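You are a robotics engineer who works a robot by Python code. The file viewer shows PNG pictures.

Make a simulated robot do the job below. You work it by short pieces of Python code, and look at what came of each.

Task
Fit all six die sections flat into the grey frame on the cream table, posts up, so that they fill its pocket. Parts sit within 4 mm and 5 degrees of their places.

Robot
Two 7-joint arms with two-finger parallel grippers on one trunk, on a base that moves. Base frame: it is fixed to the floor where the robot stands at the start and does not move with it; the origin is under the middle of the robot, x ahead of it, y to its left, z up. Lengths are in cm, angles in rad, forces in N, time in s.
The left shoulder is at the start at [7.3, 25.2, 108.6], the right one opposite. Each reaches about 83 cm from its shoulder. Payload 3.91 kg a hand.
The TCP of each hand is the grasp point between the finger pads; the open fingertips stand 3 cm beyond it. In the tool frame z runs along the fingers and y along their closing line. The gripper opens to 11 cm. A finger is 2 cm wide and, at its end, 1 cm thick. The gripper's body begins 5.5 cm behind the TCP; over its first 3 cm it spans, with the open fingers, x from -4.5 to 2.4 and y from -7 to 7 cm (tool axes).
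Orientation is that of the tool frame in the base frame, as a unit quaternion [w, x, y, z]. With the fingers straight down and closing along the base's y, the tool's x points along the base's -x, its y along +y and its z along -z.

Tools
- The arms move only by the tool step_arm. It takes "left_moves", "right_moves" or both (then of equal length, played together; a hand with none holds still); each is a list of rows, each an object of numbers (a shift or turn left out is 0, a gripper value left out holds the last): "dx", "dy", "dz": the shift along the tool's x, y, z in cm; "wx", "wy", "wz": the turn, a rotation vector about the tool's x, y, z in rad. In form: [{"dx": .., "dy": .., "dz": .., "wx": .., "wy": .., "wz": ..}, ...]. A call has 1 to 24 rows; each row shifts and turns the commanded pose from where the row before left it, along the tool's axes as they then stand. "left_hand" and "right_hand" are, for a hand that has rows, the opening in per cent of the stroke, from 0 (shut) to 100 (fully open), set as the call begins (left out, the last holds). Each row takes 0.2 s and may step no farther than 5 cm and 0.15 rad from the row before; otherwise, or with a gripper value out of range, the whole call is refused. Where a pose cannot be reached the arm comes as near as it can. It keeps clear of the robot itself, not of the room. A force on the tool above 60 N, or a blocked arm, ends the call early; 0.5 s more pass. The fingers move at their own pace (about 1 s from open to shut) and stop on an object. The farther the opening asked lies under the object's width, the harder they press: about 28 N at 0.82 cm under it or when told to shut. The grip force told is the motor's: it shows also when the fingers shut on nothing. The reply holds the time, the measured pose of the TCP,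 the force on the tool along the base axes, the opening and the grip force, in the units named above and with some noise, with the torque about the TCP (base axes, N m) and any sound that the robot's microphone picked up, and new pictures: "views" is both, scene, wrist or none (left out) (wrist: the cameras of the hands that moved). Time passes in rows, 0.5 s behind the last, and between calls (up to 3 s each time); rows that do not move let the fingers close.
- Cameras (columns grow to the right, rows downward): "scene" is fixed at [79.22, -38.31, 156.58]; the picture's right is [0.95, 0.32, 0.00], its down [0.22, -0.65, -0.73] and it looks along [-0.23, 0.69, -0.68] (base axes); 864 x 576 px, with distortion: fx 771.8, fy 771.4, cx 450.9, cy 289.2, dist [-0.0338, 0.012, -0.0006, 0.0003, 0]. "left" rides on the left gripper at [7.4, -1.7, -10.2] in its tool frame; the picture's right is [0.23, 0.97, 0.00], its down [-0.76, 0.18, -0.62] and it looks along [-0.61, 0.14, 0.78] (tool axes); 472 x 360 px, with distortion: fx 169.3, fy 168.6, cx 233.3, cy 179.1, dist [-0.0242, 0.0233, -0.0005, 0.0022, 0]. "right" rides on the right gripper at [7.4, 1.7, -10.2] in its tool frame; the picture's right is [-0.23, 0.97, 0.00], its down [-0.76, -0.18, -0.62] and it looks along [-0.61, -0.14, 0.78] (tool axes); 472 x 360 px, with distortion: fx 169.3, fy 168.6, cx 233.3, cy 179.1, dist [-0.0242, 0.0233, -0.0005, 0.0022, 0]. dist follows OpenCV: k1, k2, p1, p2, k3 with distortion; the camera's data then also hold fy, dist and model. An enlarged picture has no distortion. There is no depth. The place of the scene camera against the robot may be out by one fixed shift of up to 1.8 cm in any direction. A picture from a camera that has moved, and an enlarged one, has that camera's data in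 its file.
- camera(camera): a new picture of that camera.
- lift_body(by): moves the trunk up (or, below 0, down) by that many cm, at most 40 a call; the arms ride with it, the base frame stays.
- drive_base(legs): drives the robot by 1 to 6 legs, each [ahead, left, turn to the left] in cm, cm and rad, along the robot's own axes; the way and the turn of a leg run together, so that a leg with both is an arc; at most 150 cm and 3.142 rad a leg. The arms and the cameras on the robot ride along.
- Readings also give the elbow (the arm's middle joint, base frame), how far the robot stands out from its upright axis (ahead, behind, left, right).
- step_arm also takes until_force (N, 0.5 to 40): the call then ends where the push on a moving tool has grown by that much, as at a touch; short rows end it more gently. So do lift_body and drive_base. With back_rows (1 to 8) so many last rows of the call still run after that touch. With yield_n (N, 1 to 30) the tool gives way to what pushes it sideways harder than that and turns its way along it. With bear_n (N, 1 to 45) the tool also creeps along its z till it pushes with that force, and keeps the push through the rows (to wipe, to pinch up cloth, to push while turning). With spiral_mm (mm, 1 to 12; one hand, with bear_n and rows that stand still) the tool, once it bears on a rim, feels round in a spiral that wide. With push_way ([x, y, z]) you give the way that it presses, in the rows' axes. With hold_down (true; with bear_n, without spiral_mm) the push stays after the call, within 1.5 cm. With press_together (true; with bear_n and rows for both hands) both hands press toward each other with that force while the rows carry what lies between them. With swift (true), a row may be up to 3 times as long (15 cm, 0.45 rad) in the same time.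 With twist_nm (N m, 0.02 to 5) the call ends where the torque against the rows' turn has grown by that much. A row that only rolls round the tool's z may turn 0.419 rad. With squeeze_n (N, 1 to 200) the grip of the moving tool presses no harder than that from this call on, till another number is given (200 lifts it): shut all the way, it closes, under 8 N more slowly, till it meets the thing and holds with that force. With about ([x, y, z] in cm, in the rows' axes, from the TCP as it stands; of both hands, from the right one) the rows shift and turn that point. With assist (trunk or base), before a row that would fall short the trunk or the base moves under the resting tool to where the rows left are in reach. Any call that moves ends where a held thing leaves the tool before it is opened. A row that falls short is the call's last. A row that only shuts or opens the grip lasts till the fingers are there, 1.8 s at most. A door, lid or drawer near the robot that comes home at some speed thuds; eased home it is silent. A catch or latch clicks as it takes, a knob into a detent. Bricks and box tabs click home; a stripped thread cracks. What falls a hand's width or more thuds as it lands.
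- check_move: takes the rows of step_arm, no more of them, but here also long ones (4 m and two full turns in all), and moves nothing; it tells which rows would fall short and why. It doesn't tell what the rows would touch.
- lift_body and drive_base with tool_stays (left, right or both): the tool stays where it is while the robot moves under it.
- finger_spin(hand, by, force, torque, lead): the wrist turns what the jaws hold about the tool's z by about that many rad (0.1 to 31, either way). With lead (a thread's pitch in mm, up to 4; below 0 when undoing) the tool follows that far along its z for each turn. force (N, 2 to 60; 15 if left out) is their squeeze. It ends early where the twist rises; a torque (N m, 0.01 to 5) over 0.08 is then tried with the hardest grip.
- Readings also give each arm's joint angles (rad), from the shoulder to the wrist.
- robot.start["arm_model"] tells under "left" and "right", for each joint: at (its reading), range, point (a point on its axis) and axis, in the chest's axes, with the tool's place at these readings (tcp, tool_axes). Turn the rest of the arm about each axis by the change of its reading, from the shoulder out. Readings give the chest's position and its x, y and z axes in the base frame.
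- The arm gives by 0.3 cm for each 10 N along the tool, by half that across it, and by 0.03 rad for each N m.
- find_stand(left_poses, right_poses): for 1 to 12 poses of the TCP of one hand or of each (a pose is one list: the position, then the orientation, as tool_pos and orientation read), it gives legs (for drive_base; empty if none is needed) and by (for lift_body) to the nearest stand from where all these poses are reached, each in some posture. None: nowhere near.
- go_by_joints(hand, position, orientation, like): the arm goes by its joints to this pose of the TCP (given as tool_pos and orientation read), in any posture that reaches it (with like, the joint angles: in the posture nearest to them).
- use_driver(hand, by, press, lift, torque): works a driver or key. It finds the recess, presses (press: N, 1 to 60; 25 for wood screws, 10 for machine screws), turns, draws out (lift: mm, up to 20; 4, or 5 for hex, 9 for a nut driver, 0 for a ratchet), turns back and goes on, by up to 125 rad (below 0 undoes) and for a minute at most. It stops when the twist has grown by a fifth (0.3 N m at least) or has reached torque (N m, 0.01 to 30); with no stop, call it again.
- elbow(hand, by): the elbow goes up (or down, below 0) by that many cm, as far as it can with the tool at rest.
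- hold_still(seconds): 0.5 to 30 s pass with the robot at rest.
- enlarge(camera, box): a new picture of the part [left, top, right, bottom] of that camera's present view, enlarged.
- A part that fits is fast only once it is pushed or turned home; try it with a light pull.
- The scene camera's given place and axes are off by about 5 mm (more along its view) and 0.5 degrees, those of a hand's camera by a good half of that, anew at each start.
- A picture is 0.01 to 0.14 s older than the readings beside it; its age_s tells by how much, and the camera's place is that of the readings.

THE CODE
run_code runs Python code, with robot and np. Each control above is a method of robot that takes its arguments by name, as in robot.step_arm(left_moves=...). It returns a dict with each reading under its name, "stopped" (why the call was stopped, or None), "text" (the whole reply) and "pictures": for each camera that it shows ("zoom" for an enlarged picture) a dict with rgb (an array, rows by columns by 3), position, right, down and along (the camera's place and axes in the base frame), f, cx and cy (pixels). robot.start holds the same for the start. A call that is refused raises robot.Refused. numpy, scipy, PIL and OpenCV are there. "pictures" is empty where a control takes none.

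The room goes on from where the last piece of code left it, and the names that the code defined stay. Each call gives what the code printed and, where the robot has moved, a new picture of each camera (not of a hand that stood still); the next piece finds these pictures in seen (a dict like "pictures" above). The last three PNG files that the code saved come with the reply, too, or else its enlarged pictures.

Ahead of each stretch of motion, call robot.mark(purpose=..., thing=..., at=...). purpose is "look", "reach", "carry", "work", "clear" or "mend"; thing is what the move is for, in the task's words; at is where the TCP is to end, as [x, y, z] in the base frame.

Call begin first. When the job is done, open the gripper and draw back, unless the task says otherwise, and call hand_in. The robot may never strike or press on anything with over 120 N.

Request:
begin()

```text
The code runs in /workdir/runs/start0.
time_s: 0.0
left_tool_pos: [36.66, 37.25, 113.25]
left_orientation: [-0.001, 0.0, 1.0, 0.0]
left_ft_force: [0.1, -0.2, -0.1]
left_wrist_torque: [0.02, 0.01, -0.02]
left_opening: 11.01
left_grasp_force: 0.0
left_joint angles: [0.48, 2.096, 0.515, 2.005, 2.236, -1.702, 0.635]
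left_elbow: [10.85, 53.2, 126.65]
right_tool_pos: [42.78, -6.52, 113.72]
right_orientation: [0.0, 0.0, 1.0, 0.001]
right_ft_force: [-0.3, -0.5, -0.5]
right_wrist_torque: [-0.02, -0.01, -0.01]
right_opening: 11.0
right_grasp_force: 0.0
right_joint angles: [2.388, 0.339, -1.164, 1.705, -1.21, 2.011, -1.637]
right_elbow: [37.76, -33.78, 118.56]
trunk travel left (down, up): [-35.0, 16.4]
robot x, y, heading: [-0.19, -0.05, 0.0]
stands out: [47.8, 30.6, 61.3, 40.7]
chest position: [5.61, 0.04, 109.59]
chest axes: [[0.8595, 0.0, -0.5112], [0.0, 1.0, 0.0], [0.5112, 0.0, 0.8595]]
at 0 s; pictures: scene, right, left
```

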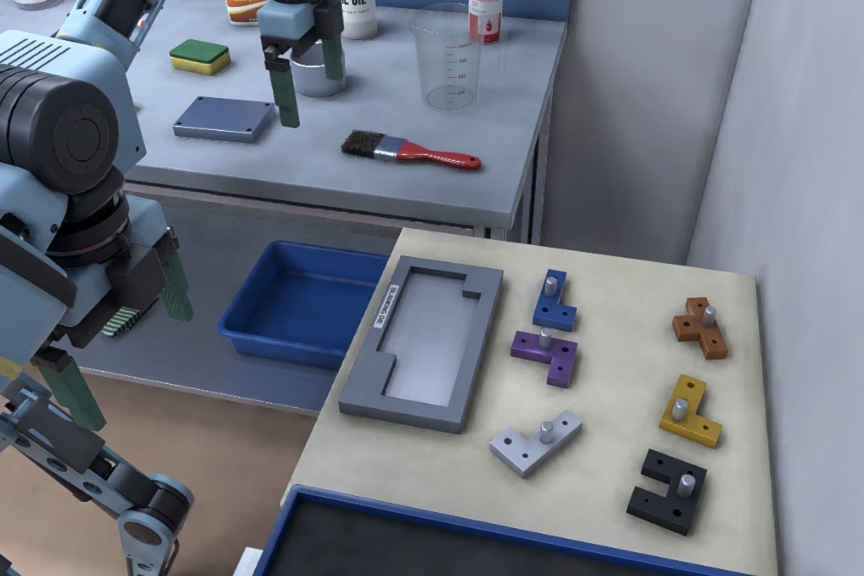

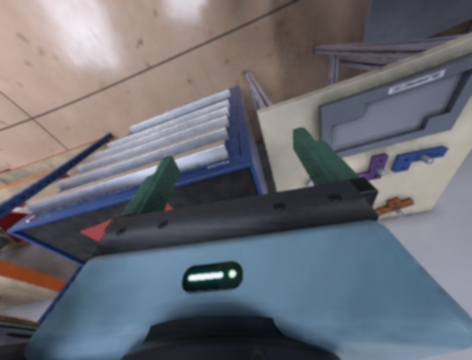

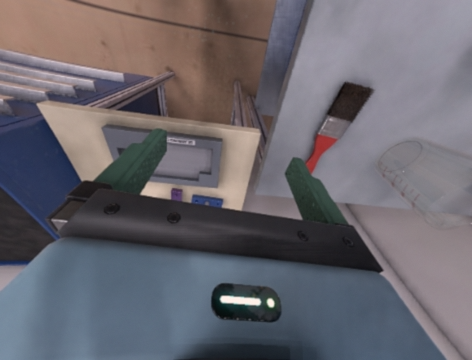

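```python
import os, json
print(os.getcwd(), os.listdir('.'))
print(robot.start.keys())
for k,v in robot.start['pictures'].items():
    print(k, {a:(b if a!='rgb' else b.shape) for a,b in v.items()})
print(robot.start['arm_model'])
z1=robot.enlarge(camera='scene', box=[320,230,560,450])
z2=robot.enlarge(camera='scene', box=[470,250,650,490])
z3=robot.enlarge(camera='scene', box=[600,280,780,550])
print(z1['text'])
print({a:(b if a!='rgb' else b.shape) for a,b in z1['pictures']['zoom'].items()})
```

```text
/workdir/runs/start0 ['now.json', '.link', '.new', '.mark', '.shown', 'printed.txt', 'pics']
dict_keys(['stopped', 'text', 'time_s', 'left_tool_pos', 'left_orientation', 'left_ft_force', 'left_wrist_torque', 'left_opening', 'left_grasp_force', 'left_joint angles', 'left_elbow', 'right_tool_pos', 'right_orientation', 'right_ft_force', 'right_wrist_torque', 'right_opening', 'right_grasp_force', 'right_joint angles', 'right_elbow', 'trunk travel left (down, up)', 'robot x, y, heading', 'stands out', 'chest position', 'chest axes', 'pictures', 'arm_model'])
scene {'position': array([ 79.22, -38.31, 156.58]), 'right': array([0.9479, 0.3186, 0.    ]), 'down': array([ 0.2169, -0.6453, -0.7325]), 'along': array([-0.2334,  0.6943, -0.6808]), 'f': 771.8, 'cx': 450.9, 'cy': 289.2, 'fy': 771.4, 'dist': array([-0.0338,  0.012 , -0.0006,  0.0003,  0.    ]), 'model': 'radial', 'age_s': 0.045, 'rgb': (576, 864, 3)}
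right {'position': array([ 35.42,  -4.75, 123.86]), 'right': array([0.2272, 0.9739, 0.0018]), 'down': array([ 0.761 , -0.1787,  0.6236]), 'along': array([ 0.6076, -0.1403, -0.7817]), 'f': 169.3, 'cx': 233.3, 'cy': 179.1, 'fy': 168.6, 'dist': array([-0.0242,  0.0233, -0.0005,  0.0022,  0.    ]), 'model': 'radial', 'age_s': 0.043, 'rgb': (360, 472, 3)}
left {'position': array([ 29.27,  35.47, 123.49]), 'right': array([-0.2285,  0.9735, -0.0012]), 'down': array([0.7619, 0.1796, 0.6222]), 'along': array([ 0.606 ,  0.1413, -0.7829]), 'f': 169.3, 'cx': 233.3, 'cy': 179.1, 'fy': 168.6, 'dist': array([-0.0242,  0.0233, -0.0005,  0.0022,  0.    ]), 'model': 'radial', 'age_s': 0.023, 'rgb': (360, 472, 3)}
{'left': {'at': [0.47962, 2.09597, 0.5147, 2.00503, 2.23612, -1.70135, 0.6353], 'range': [[-1.15192, 2.96706], [-0.40143, 2.56563], [-2.56563, 2.56563], [0.03491, 2.51327], [-2.86234, 2.86234], [-2.00713, 2.00713], [-3.00197, 3.00197]], 'point': [[2.0, 18.2, 0.0], [2.0, 25.2, 0.0], [-0.31, 33.84, 4.44], [-3.97, 53.26, 17.14], [2.22, 49.52, 24.45], [15.16, 37.24, 35.31], [17.97, 37.24, 30.58]], 'axis': [[0.0, -1.0, 0.0], [0.8872, 0.0, 0.4614], [0.2313, -0.8653, -0.4448], [0.7843, 0.4364, -0.441], [-0.6196, 0.5879, -0.52], [-0.5096, -0.8052, -0.3031], [-0.5113, 0.0, 0.8594]], 'slides': [False, False, False, False, False, False, False], 'tcp': [24.87, 37.24, 18.98], 'tool_axes': [[-0.8594, -0.0005, -0.5113], [-0.0004, 1.0, -0.0003], [0.5113, 0.0, -0.8594]]}, 'right': {'at': [2.38726, 0.33912, -1.16361, 1.70484, -1.20934, 2.00992, -1.63712], 'range': [[-1.15192, 2.96706], [-0.40143, 2.56563], [-2.56563, 2.56563], [0.03491, 2.51327], [-2.86234, 2.86234], [-2.00713, 2.00713], [-3.00197, 3.00197]], 'point': [[2.0, -18.2, 0.0], [2.0, -25.2, 0.0], [8.45, -28.52, 6.86], [23.25, -33.67, 24.35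], [23.52, -25.44, 30.5], [20.07, -6.59, 38.81], [22.89, -6.58, 34.08]], 'axis': [[0.0, -1.0, 0.0], [0.7287, 0.0, -0.6848], [0.6458, -0.3326, 0.6872], [-0.7593, -0.3735, 0.5328], [-0.1651, 0.9026, 0.3975], [-0.8573, 0.068, -0.5103], [0.5116, 0.0009, -0.8592]], 'slides': [False, False, False, False, False, False, False], 'tcp': [29.79, -6.57, 22.48], 'tool_axes': [[-0.8592, 0.0017, -0.5116], [0.001, 1.0, 0.0017], [0.5116, 0.0009, -0.8592]]}}
2.61 times; it has an f, cx and cy of its own
{'position': array([ 79.22, -38.31, 156.58]), 'right': array([0.9479, 0.3186, 0.    ]), 'down': array([ 0.2169, -0.6453, -0.7325]), 'along': array([-0.2334,  0.6943, -0.6808]), 'f': 2015.0, 'cx': 460.5, 'cy': 154.7, 'age_s': 0.045, 'rgb': (576, 864, 3)}
at 0 s; pictures: 002_zoom.png, 003_zoom.png, 004_zoom.png
```

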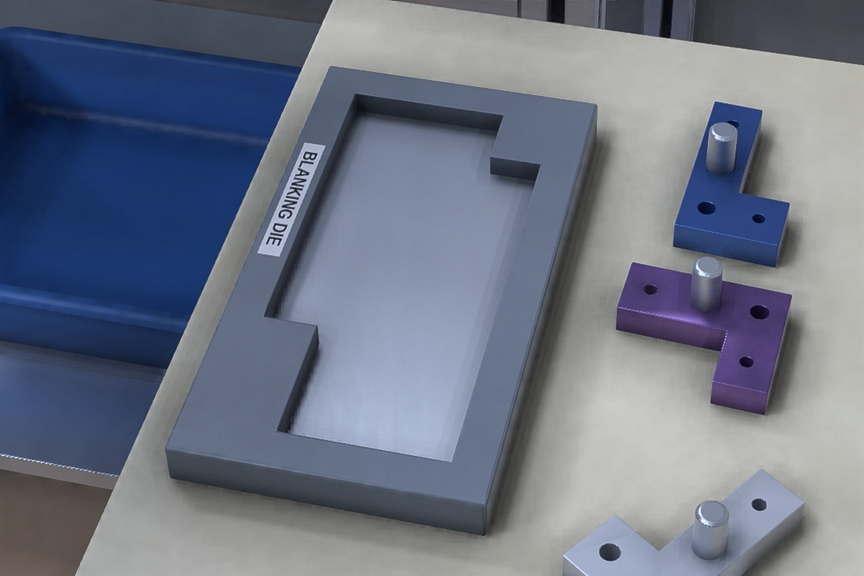

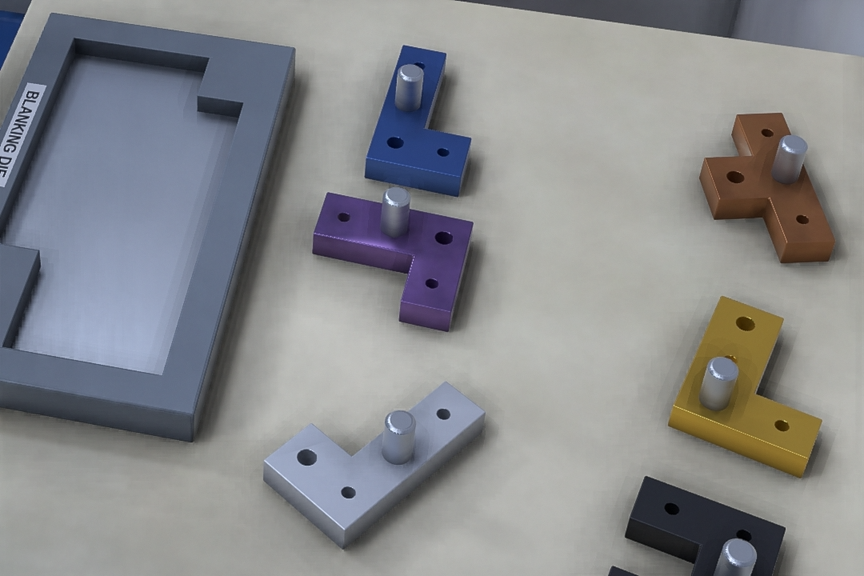

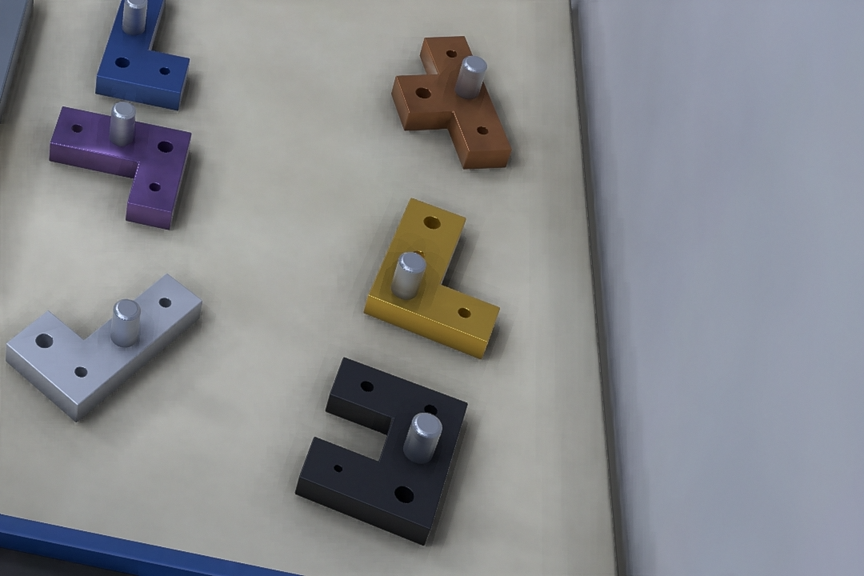

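```python
from PIL import Image, ImageDraw
import cv2
Z={}
def zoom(name,cam,box):
    r=robot.enlarge(camera=cam,box=box)
    Z[name]=r['pictures']['zoom']
    Image.fromarray(Z[name]['rgb']).save(f'z_{name}.png')
    return Z[name]
zoom('frT','scene',[375,240,519,336])
zoom('frB','scene',[330,342,474,438])
zoom('blue','scene',[486,255,630,351])
```

```text
at 0 s; pictures: z_frT.png, z_frB.png, z_blue.png
```

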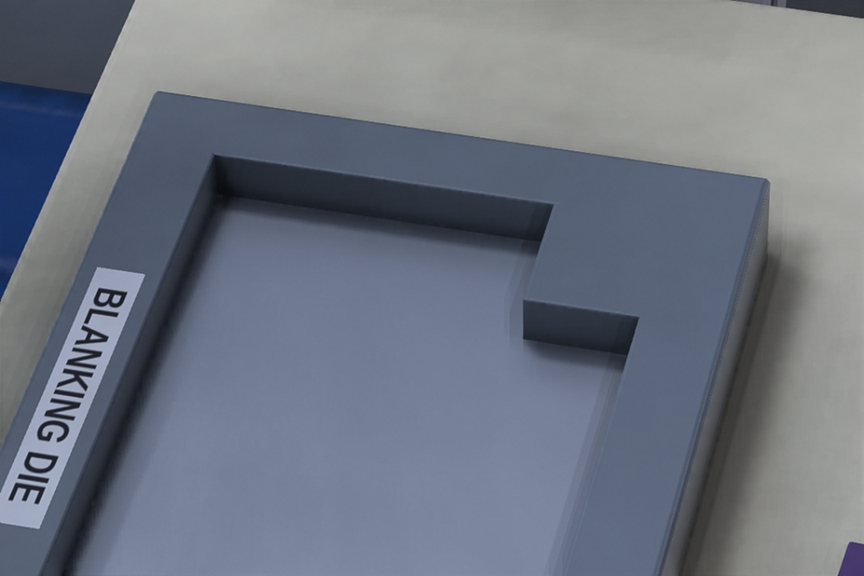

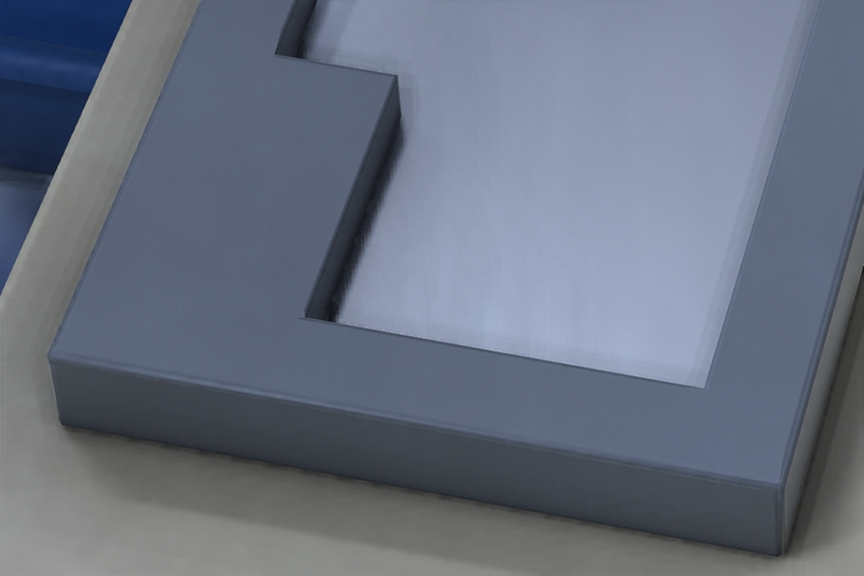

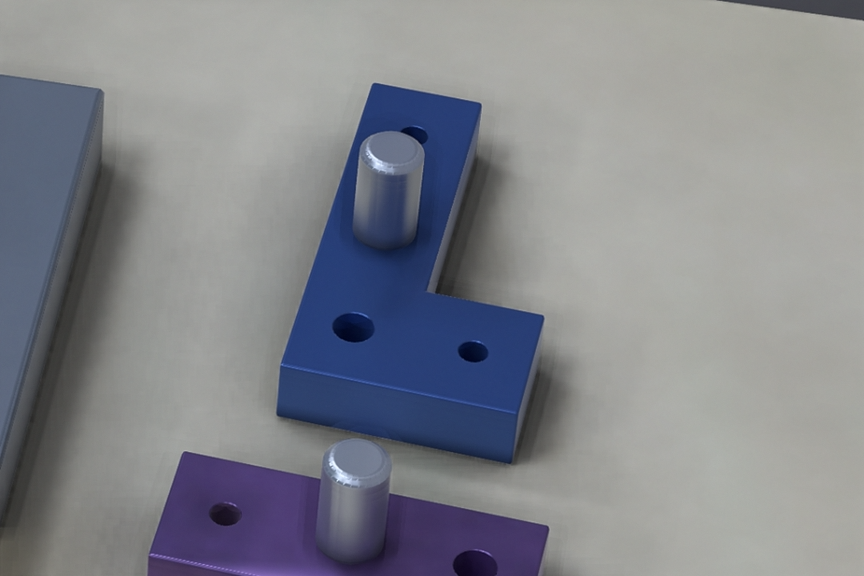

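```python
zoom('purple','scene',[474,310,618,406])
zoom('silver','scene',[464,395,608,491])
zoom('brown','scene',[628,280,772,376])
```

```text
at 0 s; pictures: z_purple.png, z_silver.png, z_brown.png
```

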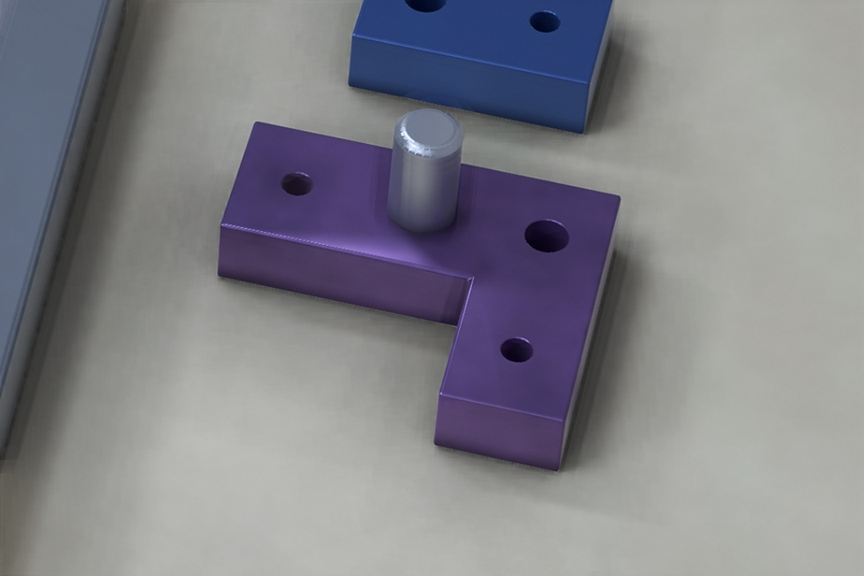

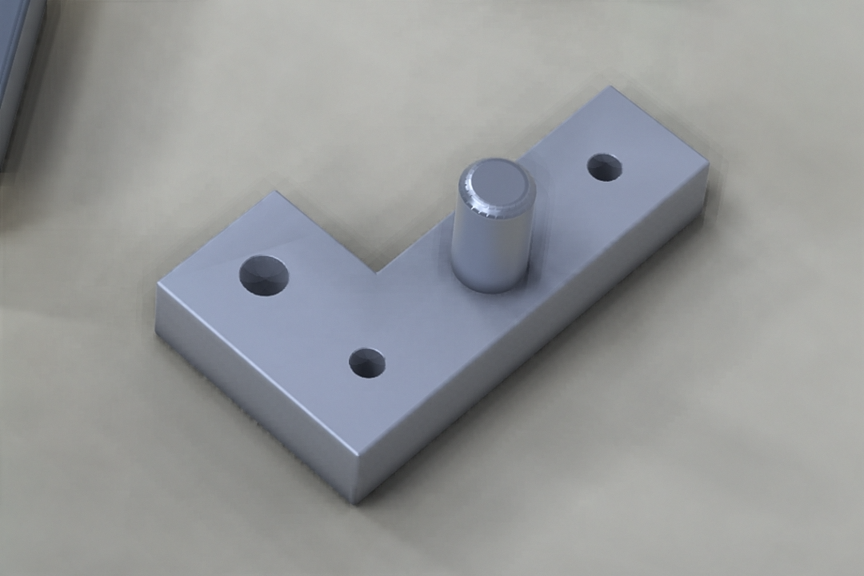

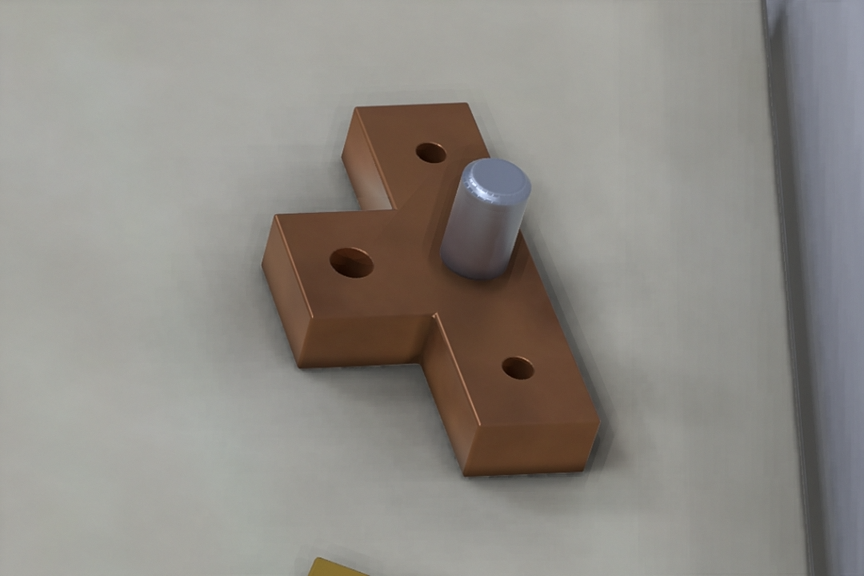

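```python
zoom('yellow','scene',[620,364,764,460])
zoom('black','scene',[595,443,739,539])
zoom('r0','right',[290,50,472,230])
```

```text
at 0 s; pictures: z_yellow.png, z_black.png, z_r0.png
```

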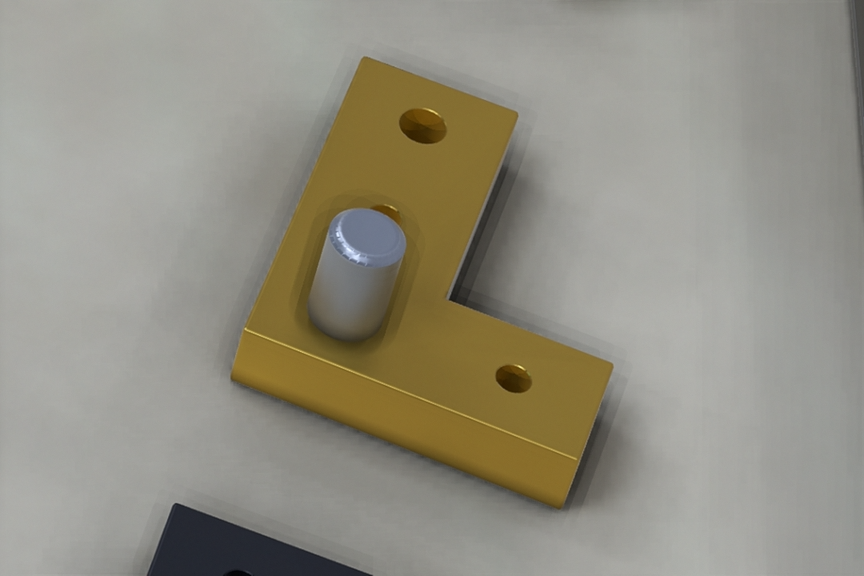

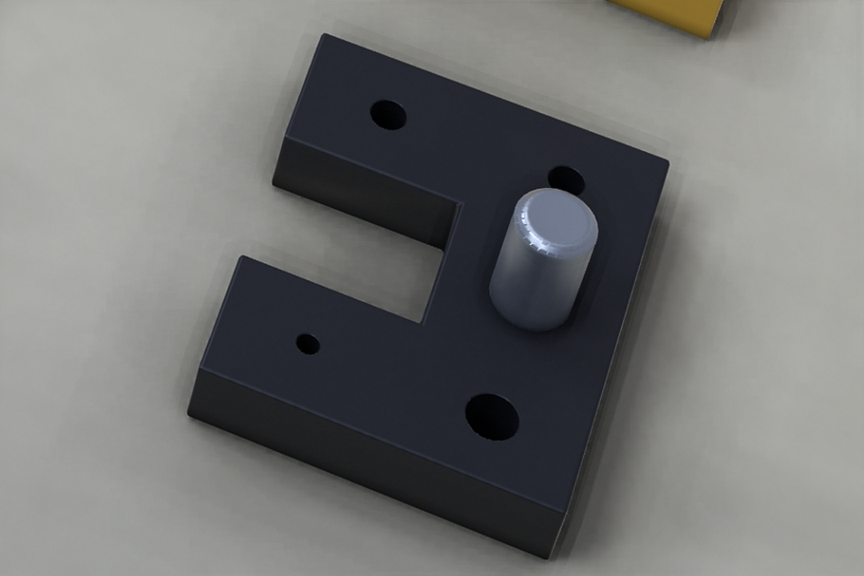

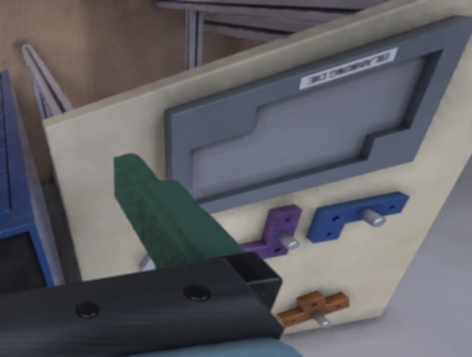

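```python
zoom('r1','right',[345,50,472,146])
zoom('r2','right',[310,90,436,186])
zoom('l1','left',[96,110,228,210])
for k in ['r1','r2','l1']: print({a:(b if a!='rgb' else b.shape) for a,b in Z[k].items()})
```

```text
{'position': array([ 35.42,  -4.75, 123.86]), 'right': array([0.2272, 0.9739, 0.0018]), 'down': array([ 0.761 , -0.1787,  0.6236]), 'along': array([ 0.6076, -0.1403, -0.7817]), 'f': 621.2, 'cx': -386.9, 'cy': 473.7, 'age_s': 0.043, 'rgb': (357, 472, 3)}
{'position': array([ 35.42,  -4.75, 123.86]), 'right': array([0.2272, 0.9739, 0.0018]), 'down': array([ 0.761 , -0.1787,  0.6236]), 'along': array([ 0.6076, -0.1403, -0.7817]), 'f': 624.8, 'cx': -272.9, 'cy': 331.3, 'age_s': 0.043, 'rgb': (357, 472, 3)}
{'position': array([ 29.27,  35.47, 123.49]), 'right': array([-0.2285,  0.9735, -0.0012]), 'down': array([0.7619, 0.1796, 0.6222]), 'along': array([ 0.606 ,  0.1413, -0.7829]), 'f': 597.7, 'cx': 490.2, 'cy': 246.3, 'age_s': 0.023, 'rgb': (357, 472, 3)}
at 0 s; pictures: z_r1.png, z_r2.png, z_l1.png
```

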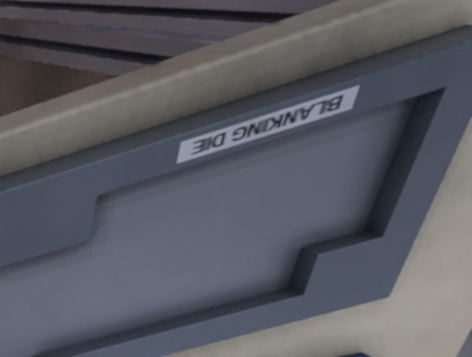

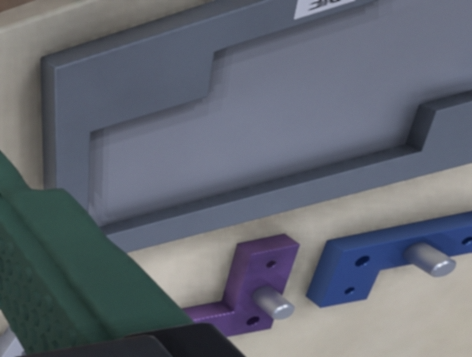

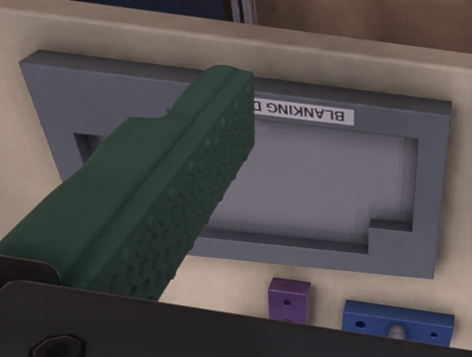

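```python
def ray(c,uv):
    u,v=uv
    x=(u-c['cx'])/c['f']; y=(v-c['cy'])/c.get('fy',c['f'])
    if 'dist' in c:
        p=cv2.undistortPoints(np.array([[[x,y]]],float),np.eye(3),np.array(c['dist'],float))[0,0]; x,y=p
    d=x*np.array(c['right'])+y*np.array(c['down'])+np.array(c['along'])
    return np.array(c['position'],float), d/np.linalg.norm(d)
def onz(c,uv,z):
    o,d=ray(c,uv); return o+d*(z-o[2])/d[2]
def proj(c,P):
    P=np.atleast_2d(P)-c['position']
    X=P@np.array(c['right']);Y=P@np.array(c['down']);W=P@np.array(c['along'])
    x=X/W;y=Y/W
    if 'dist' in c:
        k1,k2,p1,p2,k3=c['dist'];r2=x*x+y*y;s=1+k1*r2+k2*r2*r2+k3*r2**3
        x,y=x*s+2*p1*x*y+p2*(r2+2*x*x), y*s+p1*(r2+2*y*y)+2*p2*x*y
    return np.c_[c['cx']+c['f']*x,c['cy']+c.get('fy',c['f'])*y]
def tri(rays):
    A=np.zeros((3,3));b=np.zeros(3)
    for o,d in rays:
        M=np.eye(3)-np.outer(d,d);A+=M;b+=M@o
    P=np.linalg.solve(A,b)
    return P,[np.linalg.norm((np.eye(3)-np.outer(d,d))@(P-o)) for o,d in rays]
np.set_printoptions(precision=2,suppress=True,linewidth=150)
obs={'p1':[('frT',(214,154)),('r1',(445,88)),('l1',(418,138))],
'p2':[('frT',(553,204)),('r1',(383,236)),('l1',(412,232))],
'p3':[('frT',(524,300)),('r1',(317,254)),('l1',(369,227))],
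'p4':[('frT',(639,317)),('r1',(304,294)),('l1',(367,254))],
'B':[('frT',(768,179)),('r1',(389,296)),('l1',(433,278))],
'p6':[('frB',(304,317)),('r2',(90,131)),('l1',(73,133))],
'D':[('frB',(50,357)),('r2',(53,58)),('l1',(19,62))]}
for k,v in obs.items():
    rs=[ray(Z[a],b) for a,b in v]
    P,e=tri(rs); P2,e2=tri(rs[1:]); P3,e3=tri(rs[:2])
    print(k,P,np.array(e),'| hands',P2,np.array(e2),'| s+r',P3,np.array(e3))
```

```text
p1 [49.03 34.97 87.55] [0.22 0.08 0.19] | hands [49.19 35.11 87.41] [0.04 0.04] | s+r [48.98 34.57 87.83] [0.04 0.04]
p2 [56.79 35.76 87.6 ] [0.19 0.07 0.25] | hands [56.93 35.88 87.52] [0.15 0.15] | s+r [56.69 35.6  87.62] [0.04 0.04]
p3 [57.13 32.58 87.55] [0.17 0.07 0.23] | hands [57.25 32.68 87.49] [0.14 0.14] | s+r [57.03 32.45 87.57] [0.03 0.03]
p4 [59.66 32.76 87.68] [0.15 0.1  0.22] | hands [59.7  32.82 87.7 ] [0.15 0.15] | s+r [59.58 32.74 87.59] [0.06 0.06]
B [61.07 38.12 87.53] [0.12 0.09 0.21] | hands [61.19 38.22 87.46] [0.14 0.14] | s+r [60.99 38.04 87.5 ] [0. 0.]
p6 [53.7  12.79 87.79] [0.27 0.21 0.18] | hands [53.64 12.93 88.01] [0.09 0.09] | s+r [53.62 12.85 87.63] [0.22 0.22]
D [49.28 10.45 87.54] [0.21 0.35 0.3 ] | hands [49.14 10.57 87.86] [0.27 0.27] | s+r [49.14 10.74 86.97] [0.12 0.12]
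at 0 s; pictures: none, as the robot has not moved
```

```python
def vheight(c,top,bot,ztop):
    P=onz(c,top,ztop)
    zs=np.linspace(ztop-4,ztop+4,1601)
    uv=proj(c,np.c_[np.full_like(zs,P[0]),np.full_like(zs,P[1]),zs])
    e=np.linalg.norm(uv-np.array(bot),axis=1); i=e.argmin()
    return ztop-zs[i], e[i]
ZF=87.6
print('frame',vheight(Z['frB'],(781,485),(781,556),ZF),vheight(Z['frB'],(50,357),(62,425),ZF))
print('pocket',vheight(Z['frT'],(524,300),(524,339),ZF),vheight(Z['frT'],(214,154),(218,194),ZF),vheight(Z['frB'],(397,75),(401,118),ZF))
for zt in [87.0]:
  print('blue',vheight(Z['blue'],(280,364),(277,415),zt),vheight(Z['blue'],(517,412),(512,463),zt))
  print('purple',vheight(Z['purple'],(440,393),(435,444),zt),vheight(Z['purple'],(221,224),(218,274),zt))
  print('silver',vheight(Z['silver'],(358,455),(355,505),zt))
  print('brown',vheight(Z['brown'],(480,425),(464,475),zt))
  print('yellow',vheight(Z['yellow'],(245,328),(231,378),zt))
  print('black',vheight(Z['black'],(201,367),(187,414),zt))
fr={'A':('frT',(157,92)),'B':('frT',(768,179)),'C':('frB',(781,485)),'D':('frB',(50,357)),
'p1':('frT',(214,154)),'p2':('frT',(553,204)),'p3':('frT',(524,300)),'p4':('frT',(639,317)),'p5':('frB',(705,387)),'p6':('frB',(304,317)),'p7':('frB',(397,75)),'p8':('frB',(275,55))}
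FP={k:onz(Z[a],b,ZF) for k,(a,b) in fr.items()}
for k in FP: print(k,FP[k])
def desc(P):
    P=np.array(P)[:,:2]
    for i in range(len(P)):
        d=P[(i+1)%len(P)]-P[i]; print('   ',P[i],'len %.2f ang %.1f'%(np.linalg.norm(d),np.degrees(np.arctan2(d[1],d[0]))))
desc([FP[k] for k in 'ABCD']); print(); desc([FP['p%d'%i] for i in range(1,9)])
```

```text
frame (np.float64(2.174999999999997), np.float64(1.1174118394992967)) (np.float64(2.075000000000003), np.float64(1.4536785958737348))
pocket (np.float64(1.1700000000000017), np.float64(0.7019268136291398)) (np.float64(1.2099999999999937), np.float64(2.2845311860255118)) (np.float64(1.2950000000000017), np.float64(1.0831442331878378))
blue (np.float64(1.5400000000000063), np.float64(2.3301262712121353)) (np.float64(1.5349999999999966), np.float64(2.8903280680757066))
purple (np.float64(1.5450000000000017), np.float64(1.7537262887024883)) (np.float64(1.5150000000000006), np.float64(1.0340206668693976))
silver (np.float64(1.5550000000000068), np.float64(2.754955704112362))
brown (np.float64(1.519999999999996), np.float64(0.8528110153600256))
yellow (np.float64(1.5349999999999966), np.float64(1.1089274428453908))
black (np.float64(1.5150000000000006), np.float64(0.23874881509972448))
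A [46.89 36.35 87.6 ]
B [61.02 37.92 87.6 ]
C [63.5  11.73 87.6 ]
D [49.4  10.16 87.6 ]
p1 [48.9  34.74 87.6 ]
p2 [56.69 35.57 87.6 ]
p3 [57.05 32.36 87.6 ]
p4 [59.59 32.65 87.6 ]
p5 [61.43 13.45 87.6 ]
p6 [53.6 12.6 87.6]
p7 [53.   18.98 87.6 ]
p8 [50.46 18.7  87.6 ]
    [46.89 36.35] len 14.22 ang 6.3
    [61.02 37.92] len 26.31 ang -84.6
    [63.5  11.73] len 14.19 ang -173.7
    [49.4  10.16] len 26.31 ang 95.5

    [48.9  34.74] len 7.84 ang 6.1
    [56.69 35.57] len 3.23 ang -83.7
    [57.05 32.36] len 2.56 ang 6.3
    [59.59 32.65] len 19.29 ang -84.5
    [61.43 13.45] len 7.87 ang -173.8
    [53.6 12.6] len 6.41 ang 95.4
    [53.   18.98] len 2.56 ang -173.7
    [50.46 18.7 ] len 16.12 ang 95.5
at 0 s; pictures: none, as the robot has not moved
```

```python
ZP=87.0
pc={'blue':[(374,83),(481,103),(428,291),(545,316),(517,412),(280,364)],
'purple':[(255,122),(620,196),(565,418),(440,393),(472,277),(221,224)],
'silver':[(611,86),(709,161),(358,455),(158,283),(275,190),(375,274)],
'brown':[(356,107),(468,103),(599,421),(480,425),(436,314),(313,318),(275,214),(396,209)],
'yellow':[(363,56),(518,113),(448,300),(613,364),(577,459),(245,328)],
'black':[(323,33),(670,161),(565,512),(201,367),(241,255),(422,323),(462,203),(286,135)]}
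ptop={'blue':(392,150),'purple':(429,129),'silver':(498,183),'brown':(497,179),'yellow':(368,232),'black':(557,219)}
pbase={'blue':(385,227),'purple':(422,209),'silver':(490,264),'brown':(476,253),'yellow':(347,310),'black':(531,296)}
PP={}
for k,v in pc.items():
    PP[k]=np.array([onz(Z[k],p,ZP) for p in v]); print(k); desc(PP[k])
    print('  post base',onz(Z[k],pbase[k],ZP), vheight(Z[k],pbase[k],ptop[k],ZP), 'top at 89.4',onz(Z[k],ptop[k],89.4))
```

```text
blue
    [66.68 40.76] len 2.46 ang 2.4
    [69.14 40.86] len 6.40 ang -88.0
    [69.36 34.46] len 2.57 ang 1.0
    [71.93 34.5 ] len 3.05 ang -89.3
    [71.96 31.45] len 5.10 ang -177.8
    [66.87 31.25] len 9.50 ang 91.2
  post base [68.01 36.15 87.  ] (np.float64(-2.2849999999999966), np.float64(2.1029260642704375)) top at 89.4 [67.99 36.01 89.4 ]
purple
    [65.58 28.08] len 7.69 ang 2.6
    [73.27 28.42] len 6.23 ang -88.2
    [73.46 22.19] len 2.48 ang -176.5
    [70.98 22.04] len 3.22 ang 91.8
    [70.88 25.26] len 5.21 ang -177.7
    [65.68 25.04] len 3.03 ang 91.8
  post base [69.48 26.77 87.  ] (np.float64(-2.3599999999999994), np.float64(2.5096998862087787)) top at 89.4 [69.44 26.72 89.4 ]
silver
    [74.17 17.81] len 2.42 ang -28.5
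    [76.29 16.66] len 9.55 ang -118.9
    [71.68  8.29] len 5.02 ang 151.3
    [67.28 10.71] len 3.08 ang 61.5
    [68.75 13.42] len 2.57 ang -29.1
    [70.99 12.17] len 6.47 ang 60.7
  post base [72.94 13.06 87.  ] (np.float64(-2.424999999999997), np.float64(3.1600495612331745)) top at 89.4 [72.88 13.06 89.4 ]
brown
    [85.33 40.97] len 2.50 ang 21.5
    [87.66 41.89] len 9.50 ang -69.1
    [91.05 33.01] len 2.48 ang -158.8
    [88.74 32.12] len 3.16 ang 111.3
    [87.59 35.06] len 2.62 ang -158.9
    [85.15 34.12] len 3.10 ang 111.2
    [84.03 37.01] len 2.64 ang 21.9
    [86.48 37.99] len 3.19 ang 111.2
  post base [88.23 37.18 87.  ] (np.float64(-2.1899999999999977), np.float64(2.679298317725378)) top at 89.4 [88.15 36.94 89.4 ]
yellow
    [85.96 27.43] len 3.11 ang -9.8
    [89.02 26.9 ] len 5.23 ang -99.4
    [88.17 21.74] len 3.13 ang -10.1
    [91.25 21.19] len 2.48 ang -100.9
    [90.78 18.75] len 6.28 ang 170.0
    [84.59 19.84] len 7.71 ang 79.8
  post base [86.37 20.89 87.  ] (np.float64(-2.3100000000000023), np.float64(3.989357857921379)) top at 89.4 [86.29 20.81 89.4 ]
black
    [83.88 15.4 ] len 6.33 ang -7.2
    [90.17 14.61] len 7.73 ang -98.0
    [89.09  6.95] len 6.29 ang 172.6
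    [82.85  7.75] len 2.47 ang 82.7
    [83.17 10.21] len 3.21 ang -6.5
    [86.36  9.84] len 2.71 ang 82.1
    [86.73 12.53] len 3.20 ang 172.2
    [83.56 12.96] len 2.46 ang 82.4
  post base [88.1  10.99 87.  ] (np.float64(-2.364999999999995), np.float64(2.543896104013408)) top at 89.4 [88.05 10.97 89.4 ]
at 0 s; pictures: none, as the robot has not moved
```

```python
shape={'blue':([(0,0),(1,0),(0,1),(0,2)],(0,1),1.6),
'purple':([(0,1),(1,1),(2,1),(2,0)],(1,1),2.2),
'silver':([(1,0),(1,1),(1,2),(0,0)],(1,1),-28.9),
'brown':([(1,0),(1,1),(1,2),(0,1)],(1,1),21.2),
'yellow':([(0,1),(1,1),(2,1),(0,0)],(0,1),80.0),
'black':([(0,0),(1,0),(2,0),(0,1),(2,1)],(1,0),82.4)}
pocket={(i,j) for i in range(4) for j in range(7)}-{(3,6),(0,0),(0,1)}
pl={}
for k,(cs,p,a) in shape.items():
    pl[k]=[]
    for s in (1,-1):
        for q in pocket:
            c=frozenset((q[0]+s*(x-p[0]),q[1]+s*(y-p[1])) for x,y in cs)
            if c<=pocket: pl[k].append((c,s,q))
sols=[]
def rec(free,left,cur):
    if not free: sols.append(dict(cur)); return
    t=min(free,key=lambda c:(c[1],c[0]))
    for k in left:
        for c,s,q in pl[k]:
            if t in c and c<=free: rec(free-c,[x for x in left if x!=k],cur+[(k,(c,s,q))])
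rec(frozenset(pocket),list(shape),[])
print(len(sols))
L={'blue':'b','purple':'p','silver':'s','brown':'r','yellow':'y','black':'k'}
for so in sols:
    for j in range(6,-1,-1):
        print(' '.join(next((L[k].upper() if (i,j)==v[2] else L[k] for k,v in so.items() if (i,j) in v[0]),'.') for i in range(4)))
    print({k:(v[1],v[2],round((5.8+(0 if v[1]==1 else 180)-shape[k][2]+180)%360-180)) for k,v in so.items()})
```

```text
1
Y y y .
y k K k
b k r k
B r R s
b b r S
. p s s
. p P p
{'purple': (-1, (2, 0), -176), 'silver': (1, (3, 2), 35), 'blue': (1, (0, 3), 4), 'brown': (1, (2, 3), -15), 'black': (-1, (2, 5), 103), 'yellow': (1, (0, 6), -74)}
at 0 s; pictures: none, as the robot has not moved
```

```python
from scipy.spatial.transform import Rotation as Rot
S0=robot.start['pictures']['scene']
for n,uv,z in [('tbl nearL',(403,228),85.5),('tbl farL',(755,277),85.5),('tbl far',(777,570),85.5),('tbl near',(281,503),85.5),('bench corner',(513,212),88),('bench edge',(130,165),88),('cart corner',(295,487),90),('cart edge',(720,570),90)]:
    print(n,onz(S0,uv,z))
R0=np.diag([-1.,1,-1])
def Rpsi(d): return Rot.from_euler('z',d,degrees=True).as_matrix()@R0
def quat(R):
    q=Rot.from_matrix(R).as_quat(); return [float(q[3]),float(q[0]),float(q[1]),float(q[2])]
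def q2R(q): return Rot.from_quat([q[1],q[2],q[3],q[0]]).as_matrix()
sol=sols[0]
cen=(FP['p1']+FP['p5'])/2
th=np.radians(5.8);U=np.array([np.cos(th),np.sin(th),0]);V=np.array([-np.sin(th),np.cos(th),0])
tgt={k:cen+U*(v[2][0]-1.5)*2.6+V*(v[2][1]-3)*3.2 for k,v in sol.items()}
rot={'purple':-176.4,'silver':34.7,'blue':4.2,'brown':-15.4,'black':103.4,'yellow':-74.2}
src={k:onz(Z[k],ptop[k],89.33) for k in ptop}
for k in tgt: print(k,src[k],tgt[k])
for pp in (-84,-40,0):
    poses=[]
    for k in tgt:
        pl_=pp if k!='black' else pp+60
        poses.append([*map(float,src[k][:2]),94.]+quat(Rpsi(pl_-rot[k])))
        poses.append([*map(float,tgt[k][:2]),91.]+quat(Rpsi(pl_)))
    print(pp,robot.find_stand(left_poses=poses)['text'])
```

```text
tbl nearL [43.89 44.53 85.5 ]
tbl farL [93.92 49.91 85.5 ]
tbl far [97.97  6.04 85.5 ]
tbl near [48.48 -2.63 85.5 ]
bench corner [59.03 50.26 88.  ]
bench edge [-1.93 42.87 88.  ]
cart corner [50.9  -2.81 90.  ]
cart edge [91.8  1.6 90. ]
purple [69.43 26.78 89.33] [57.43 14.68 87.6 ]
silver [72.87 13.12 89.33] [59.37 21.31 87.6 ]
blue [67.97 36.09 89.33] [51.28 23.7  87.6 ]
brown [88.16 37.02 89.33] [56.46 24.23 87.6 ]
black [88.06 11.02 89.33] [55.81 30.59 87.6 ]
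yellow [86.3  20.87 89.33] [50.31 33.25 87.6 ]
-84 legs: [[15.0, 7.5, 0.0], [0.0, 0.0, -1.047]]
by: -20.0
-40 legs: [[15.0, 7.5, 0.0], [0.0, 0.0, -1.047]]
by: -20.0
0 legs: [[15.0, 7.5, 0.0], [0.0, 0.0, -1.047]]
by: -20.0
at 0 s; pictures: scene
```

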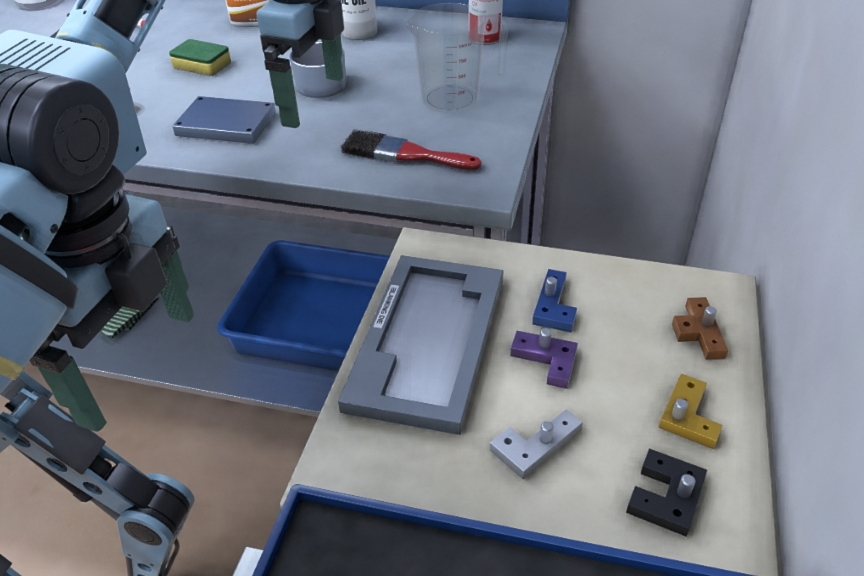

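```python
for c in ('right','left'):
    im=robot.start['pictures'][c]
    I=Image.fromarray(im['rgb']).resize((944,720),Image.LANCZOS); d=ImageDraw.Draw(I)
    for x in range(0,70,10):
        for y in range(-60,80,10):
            P=np.array([x,y,0.])
            if (P-im['position'])@im['along']>20:
                u,v=proj(im,P)[0]*2; d.ellipse([u-2,v-2,u+2,v+2],fill=(255,255,0))
                if y%20==0: d.text((u+3,v),f'{x},{y}',fill=(255,255,0))
    I.save(f'g_{c}.png')
zoom('knee','scene',[0,330,369,576])
```

```text
at 0 s; pictures: g_right.png, g_left.png, z_knee.png
```

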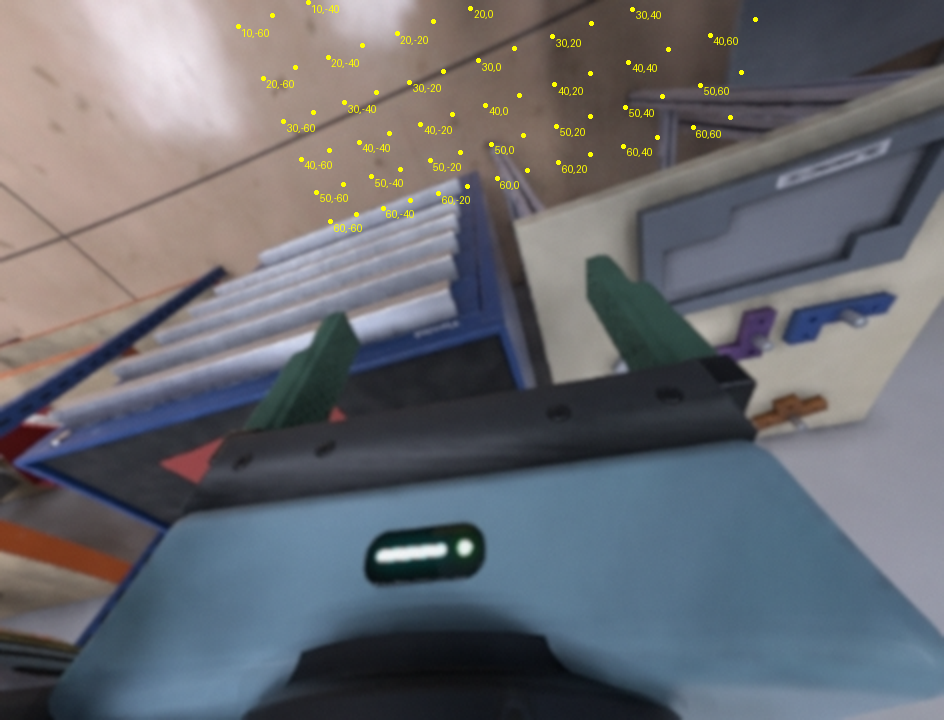

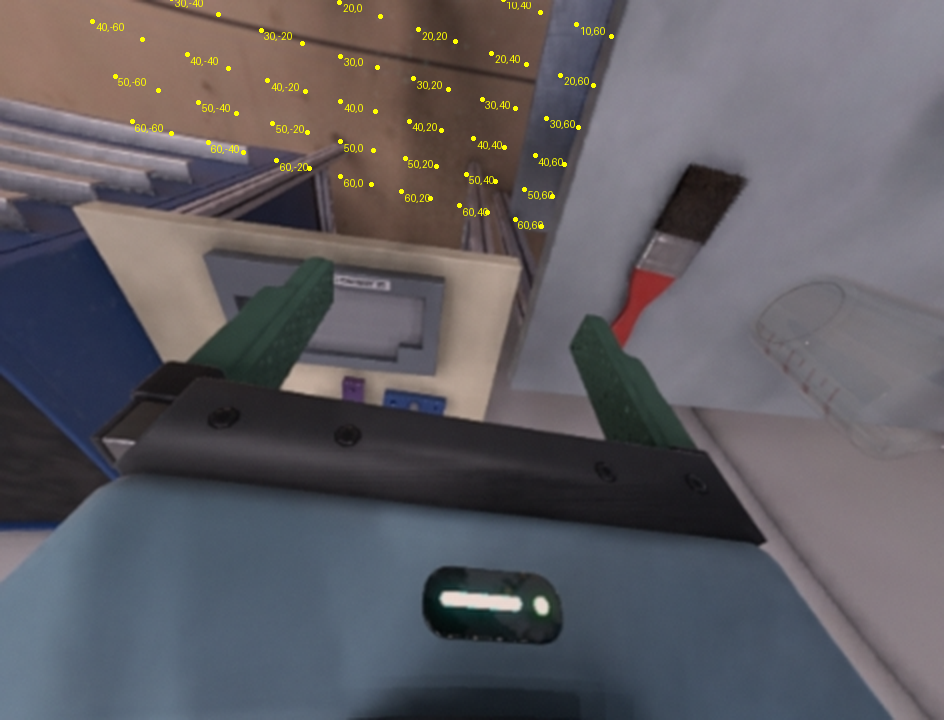

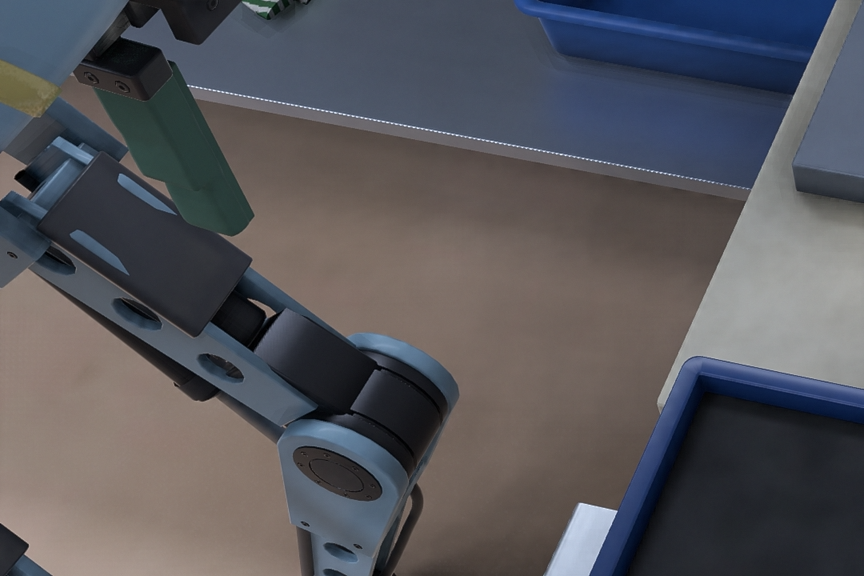

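```python
def rows_from(P,R,poses):
    rows=[]
    for Pn,Rn in poses:
        d=R.T@(np.array(Pn)-P); w=Rot.from_matrix(R.T@Rn).as_rotvec()
        rows.append(dict(dx=float(d[0]),dy=float(d[1]),dz=float(d[2]),wx=float(w[0]),wy=float(w[1]),wz=float(w[2])))
        P,R=np.array(Pn,float),Rn
    return rows
P0=np.array(robot.start['left_tool_pos']);Rs=q2R(robot.start['left_orientation'])
plan=[('yellow',-10),('black',-84),('blue',-70),('purple',80),('silver',-80),('brown',0)]
def virt(b,P,psi):
    Rb=Rot.from_euler('z',b[2],degrees=True).as_matrix()
    return Rb.T@(np.array(P)-[b[0],b[1],0]), Rpsi(psi-b[2])
def test(b,k,ps):
    s=src[k].copy();t=tgt[k].copy()
    seq=[([s[0],s[1],97],ps),([s[0],s[1],90.3],ps),([s[0],s[1],97],ps),([(s[0]+t[0])/2,(s[1]+t[1])/2,97],ps+rot[k]/2),([t[0],t[1],97],ps+rot[k]),([t[0],t[1],91.2],ps+rot[k])]
    r=robot.check_move(left_moves=rows_from(P0,Rs,[virt(b,*x) for x in seq]))
    return r
r=test((12,0,-30),'brown',0); print(r)
for k,ps in plan: print(k,test((12,0,-30),k,ps)['text'])
```

```text
{'stopped': None, 'text': 'every row is in reach', 'every row is in reach': '', 'pictures': {}}
yellow left hand would fall short: row 6 (row 6: joint 4 at its end (1 is at the shoulder); short by 4.9 cm and 0.0 rad; the last pose is in reach with the trunk moved by -10.0 cm; with assist the robot looks for a place from which the rows are in reach)
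black every row is in reach
blue left hand would fall short: row 5, 6 (row 5: joint 4 at its end (1 is at the shoulder); short by 3.7 cm and 0.017 rad; the last pose is in reach with the trunk moved by 15.0 cm; with assist the robot looks for a place from which the rows are in reach)
purple every row is in reach
silver every row is in reach
brown every row is in reach
at 0 s; pictures: scene
```

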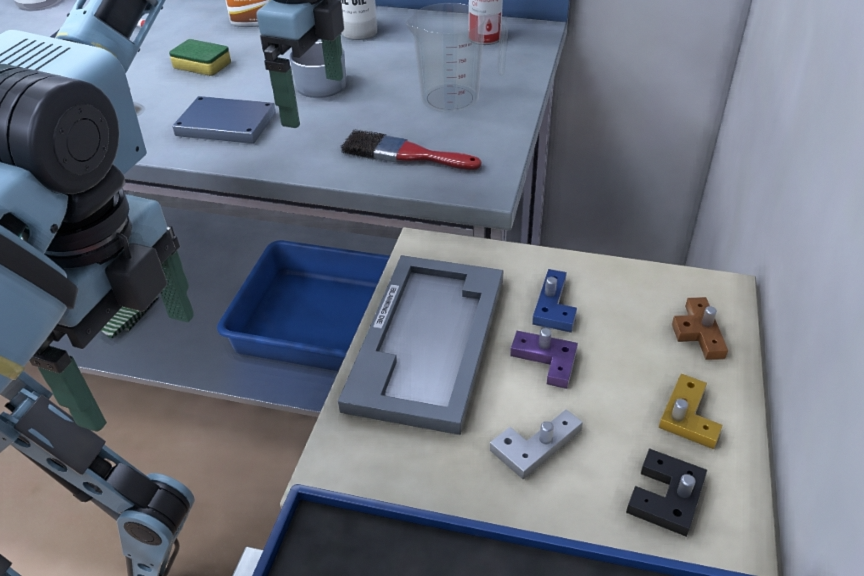

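```python
AM=robot.start['arm_model']['left']
def fk(q):
    T=np.eye(4); pts=[]
    for i in range(7):
        a=np.array(AM['axis'][i]);a/=np.linalg.norm(a);p=np.array(AM['point'][i])
        pts.append((T@np.r_[p,1])[:3])
        R=Rot.from_rotvec(a*(q[i]-AM['at'][i])).as_matrix();M=np.eye(4);M[:3,:3]=R;M[:3,3]=p-R@p
        T=T@M
    return (T@np.r_[AM['tcp'],1])[:3],T[:3,:3]@np.array(AM['tool_axes']).T,pts
for q4 in (0.035,0.2,0.35,0.5,0.8,1.2,2.0,2.3,2.513):
    q=list(AM['at']);q[3]=q4;_,_,pts=fk(q);print(q4,np.linalg.norm(pts[5]-pts[1]))
def dists(S):
    d={}
    for k in src:
        d['s'+k]=np.linalg.norm(np.r_[src[k][:2],90.3+19]-S); d['t'+k]=np.linalg.norm(np.r_[tgt[k][:2],91.2+19]-S)
    return d
for sz in (108.6,118,124,98,88):
    best=[]
    for sx in np.arange(15,50,1.):
        for sy in np.arange(-10,50,1.):
            v=np.array(list(dists(np.array([sx,sy,sz])).values()))
            best.append((min(v.min()-26,65.5-v.max()),sx,sy,v.min(),v.max()))
    best.sort(reverse=True);print(sz,np.array(best[:3]))
```

```text
0.035 64.09929221704682
0.2 64.28357999358084
0.35 64.07222972932284
0.5 63.50121808600578
0.8 61.29513043955678
1.2 56.22960508874215
2.0 39.686413926436444
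2.3 31.705032753221587
2.513 25.606083341948917
108.6 [[  1.67  45.   -10.    27.67  63.83]
 [  1.26  44.    -9.    27.26  63.79]
 [  1.24  46.   -10.    27.24  63.16]]
118 [[  1.9   47.   -10.    27.9   63.09]
 [  1.81  45.    -9.    27.85  63.69]
 [  1.75  46.   -10.    28.29  63.75]]
124 [[  2.68  48.    -9.    28.98  62.82]
 [  2.67  49.    -9.    28.67  62.19]
 [  2.57  49.   -10.    29.5   62.93]]
98 [[  2.79  49.   -10.    28.79  62.23]
 [  2.64  48.   -10.    29.1   62.86]
 [  2.6   47.    -9.    28.6   62.77]]
88 [[ 4.27 48.   -4.   30.5  61.23]
 [ 4.24 49.   -5.   30.84 61.26]
 [ 4.23 47.   -3.   30.23 61.23]]
at 0 s; pictures: none, as the robot has not moved
```

```python
def Rtilt(psi,t): return Rpsi(psi)@Rot.from_euler('y',-t,degrees=True).as_matrix()   # t>0: fingers point away from the camera side
def chain(b,items):
    Rb=Rot.from_euler('z',b[2],degrees=True).as_matrix()
    seq=[]
    for k,ps,tl in items:
        s=src[k];t=tgt[k]
        seq+=[([s[0],s[1],96],ps,tl),([s[0],s[1],90.3],ps,tl),([s[0],s[1],96],ps,tl),([(s[0]+t[0])/2,(s[1]+t[1])/2,96],ps+rot[k]/2,tl),([t[0],t[1],96],ps+rot[k],tl),([t[0],t[1],91.2],ps+rot[k],tl),([t[0],t[1],96],ps+rot[k],tl)]
    return robot.check_move(left_moves=rows_from(P0,Rs,[(Rb.T@(np.array(p)-[b[0],b[1],0]),Rb.T@Rtilt(ps,tl)) for p,ps,tl in seq]))['text']
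print(Rtilt(0,13)[:,2])
for b in [(6,-5,-35),(4,-3,-40),(8,-6,-30)]:
    print(b)
    print(' ',chain(b,[('purple',100,0),('silver',-100,0),('blue',-72,0)]))
    print(' ',chain(b,[('yellow',4,0),('black',-80,0),('brown',20,13)]))
```

```text
[ 0.22  0.   -0.97]
(6, -5, -35)
  every row is in reach
  every row is in reach
(4, -3, -40)
  every row is in reach
  every row is in reach
(8, -6, -30)
  every row is in reach
  every row is in reach
at 0 s; pictures: scene
```

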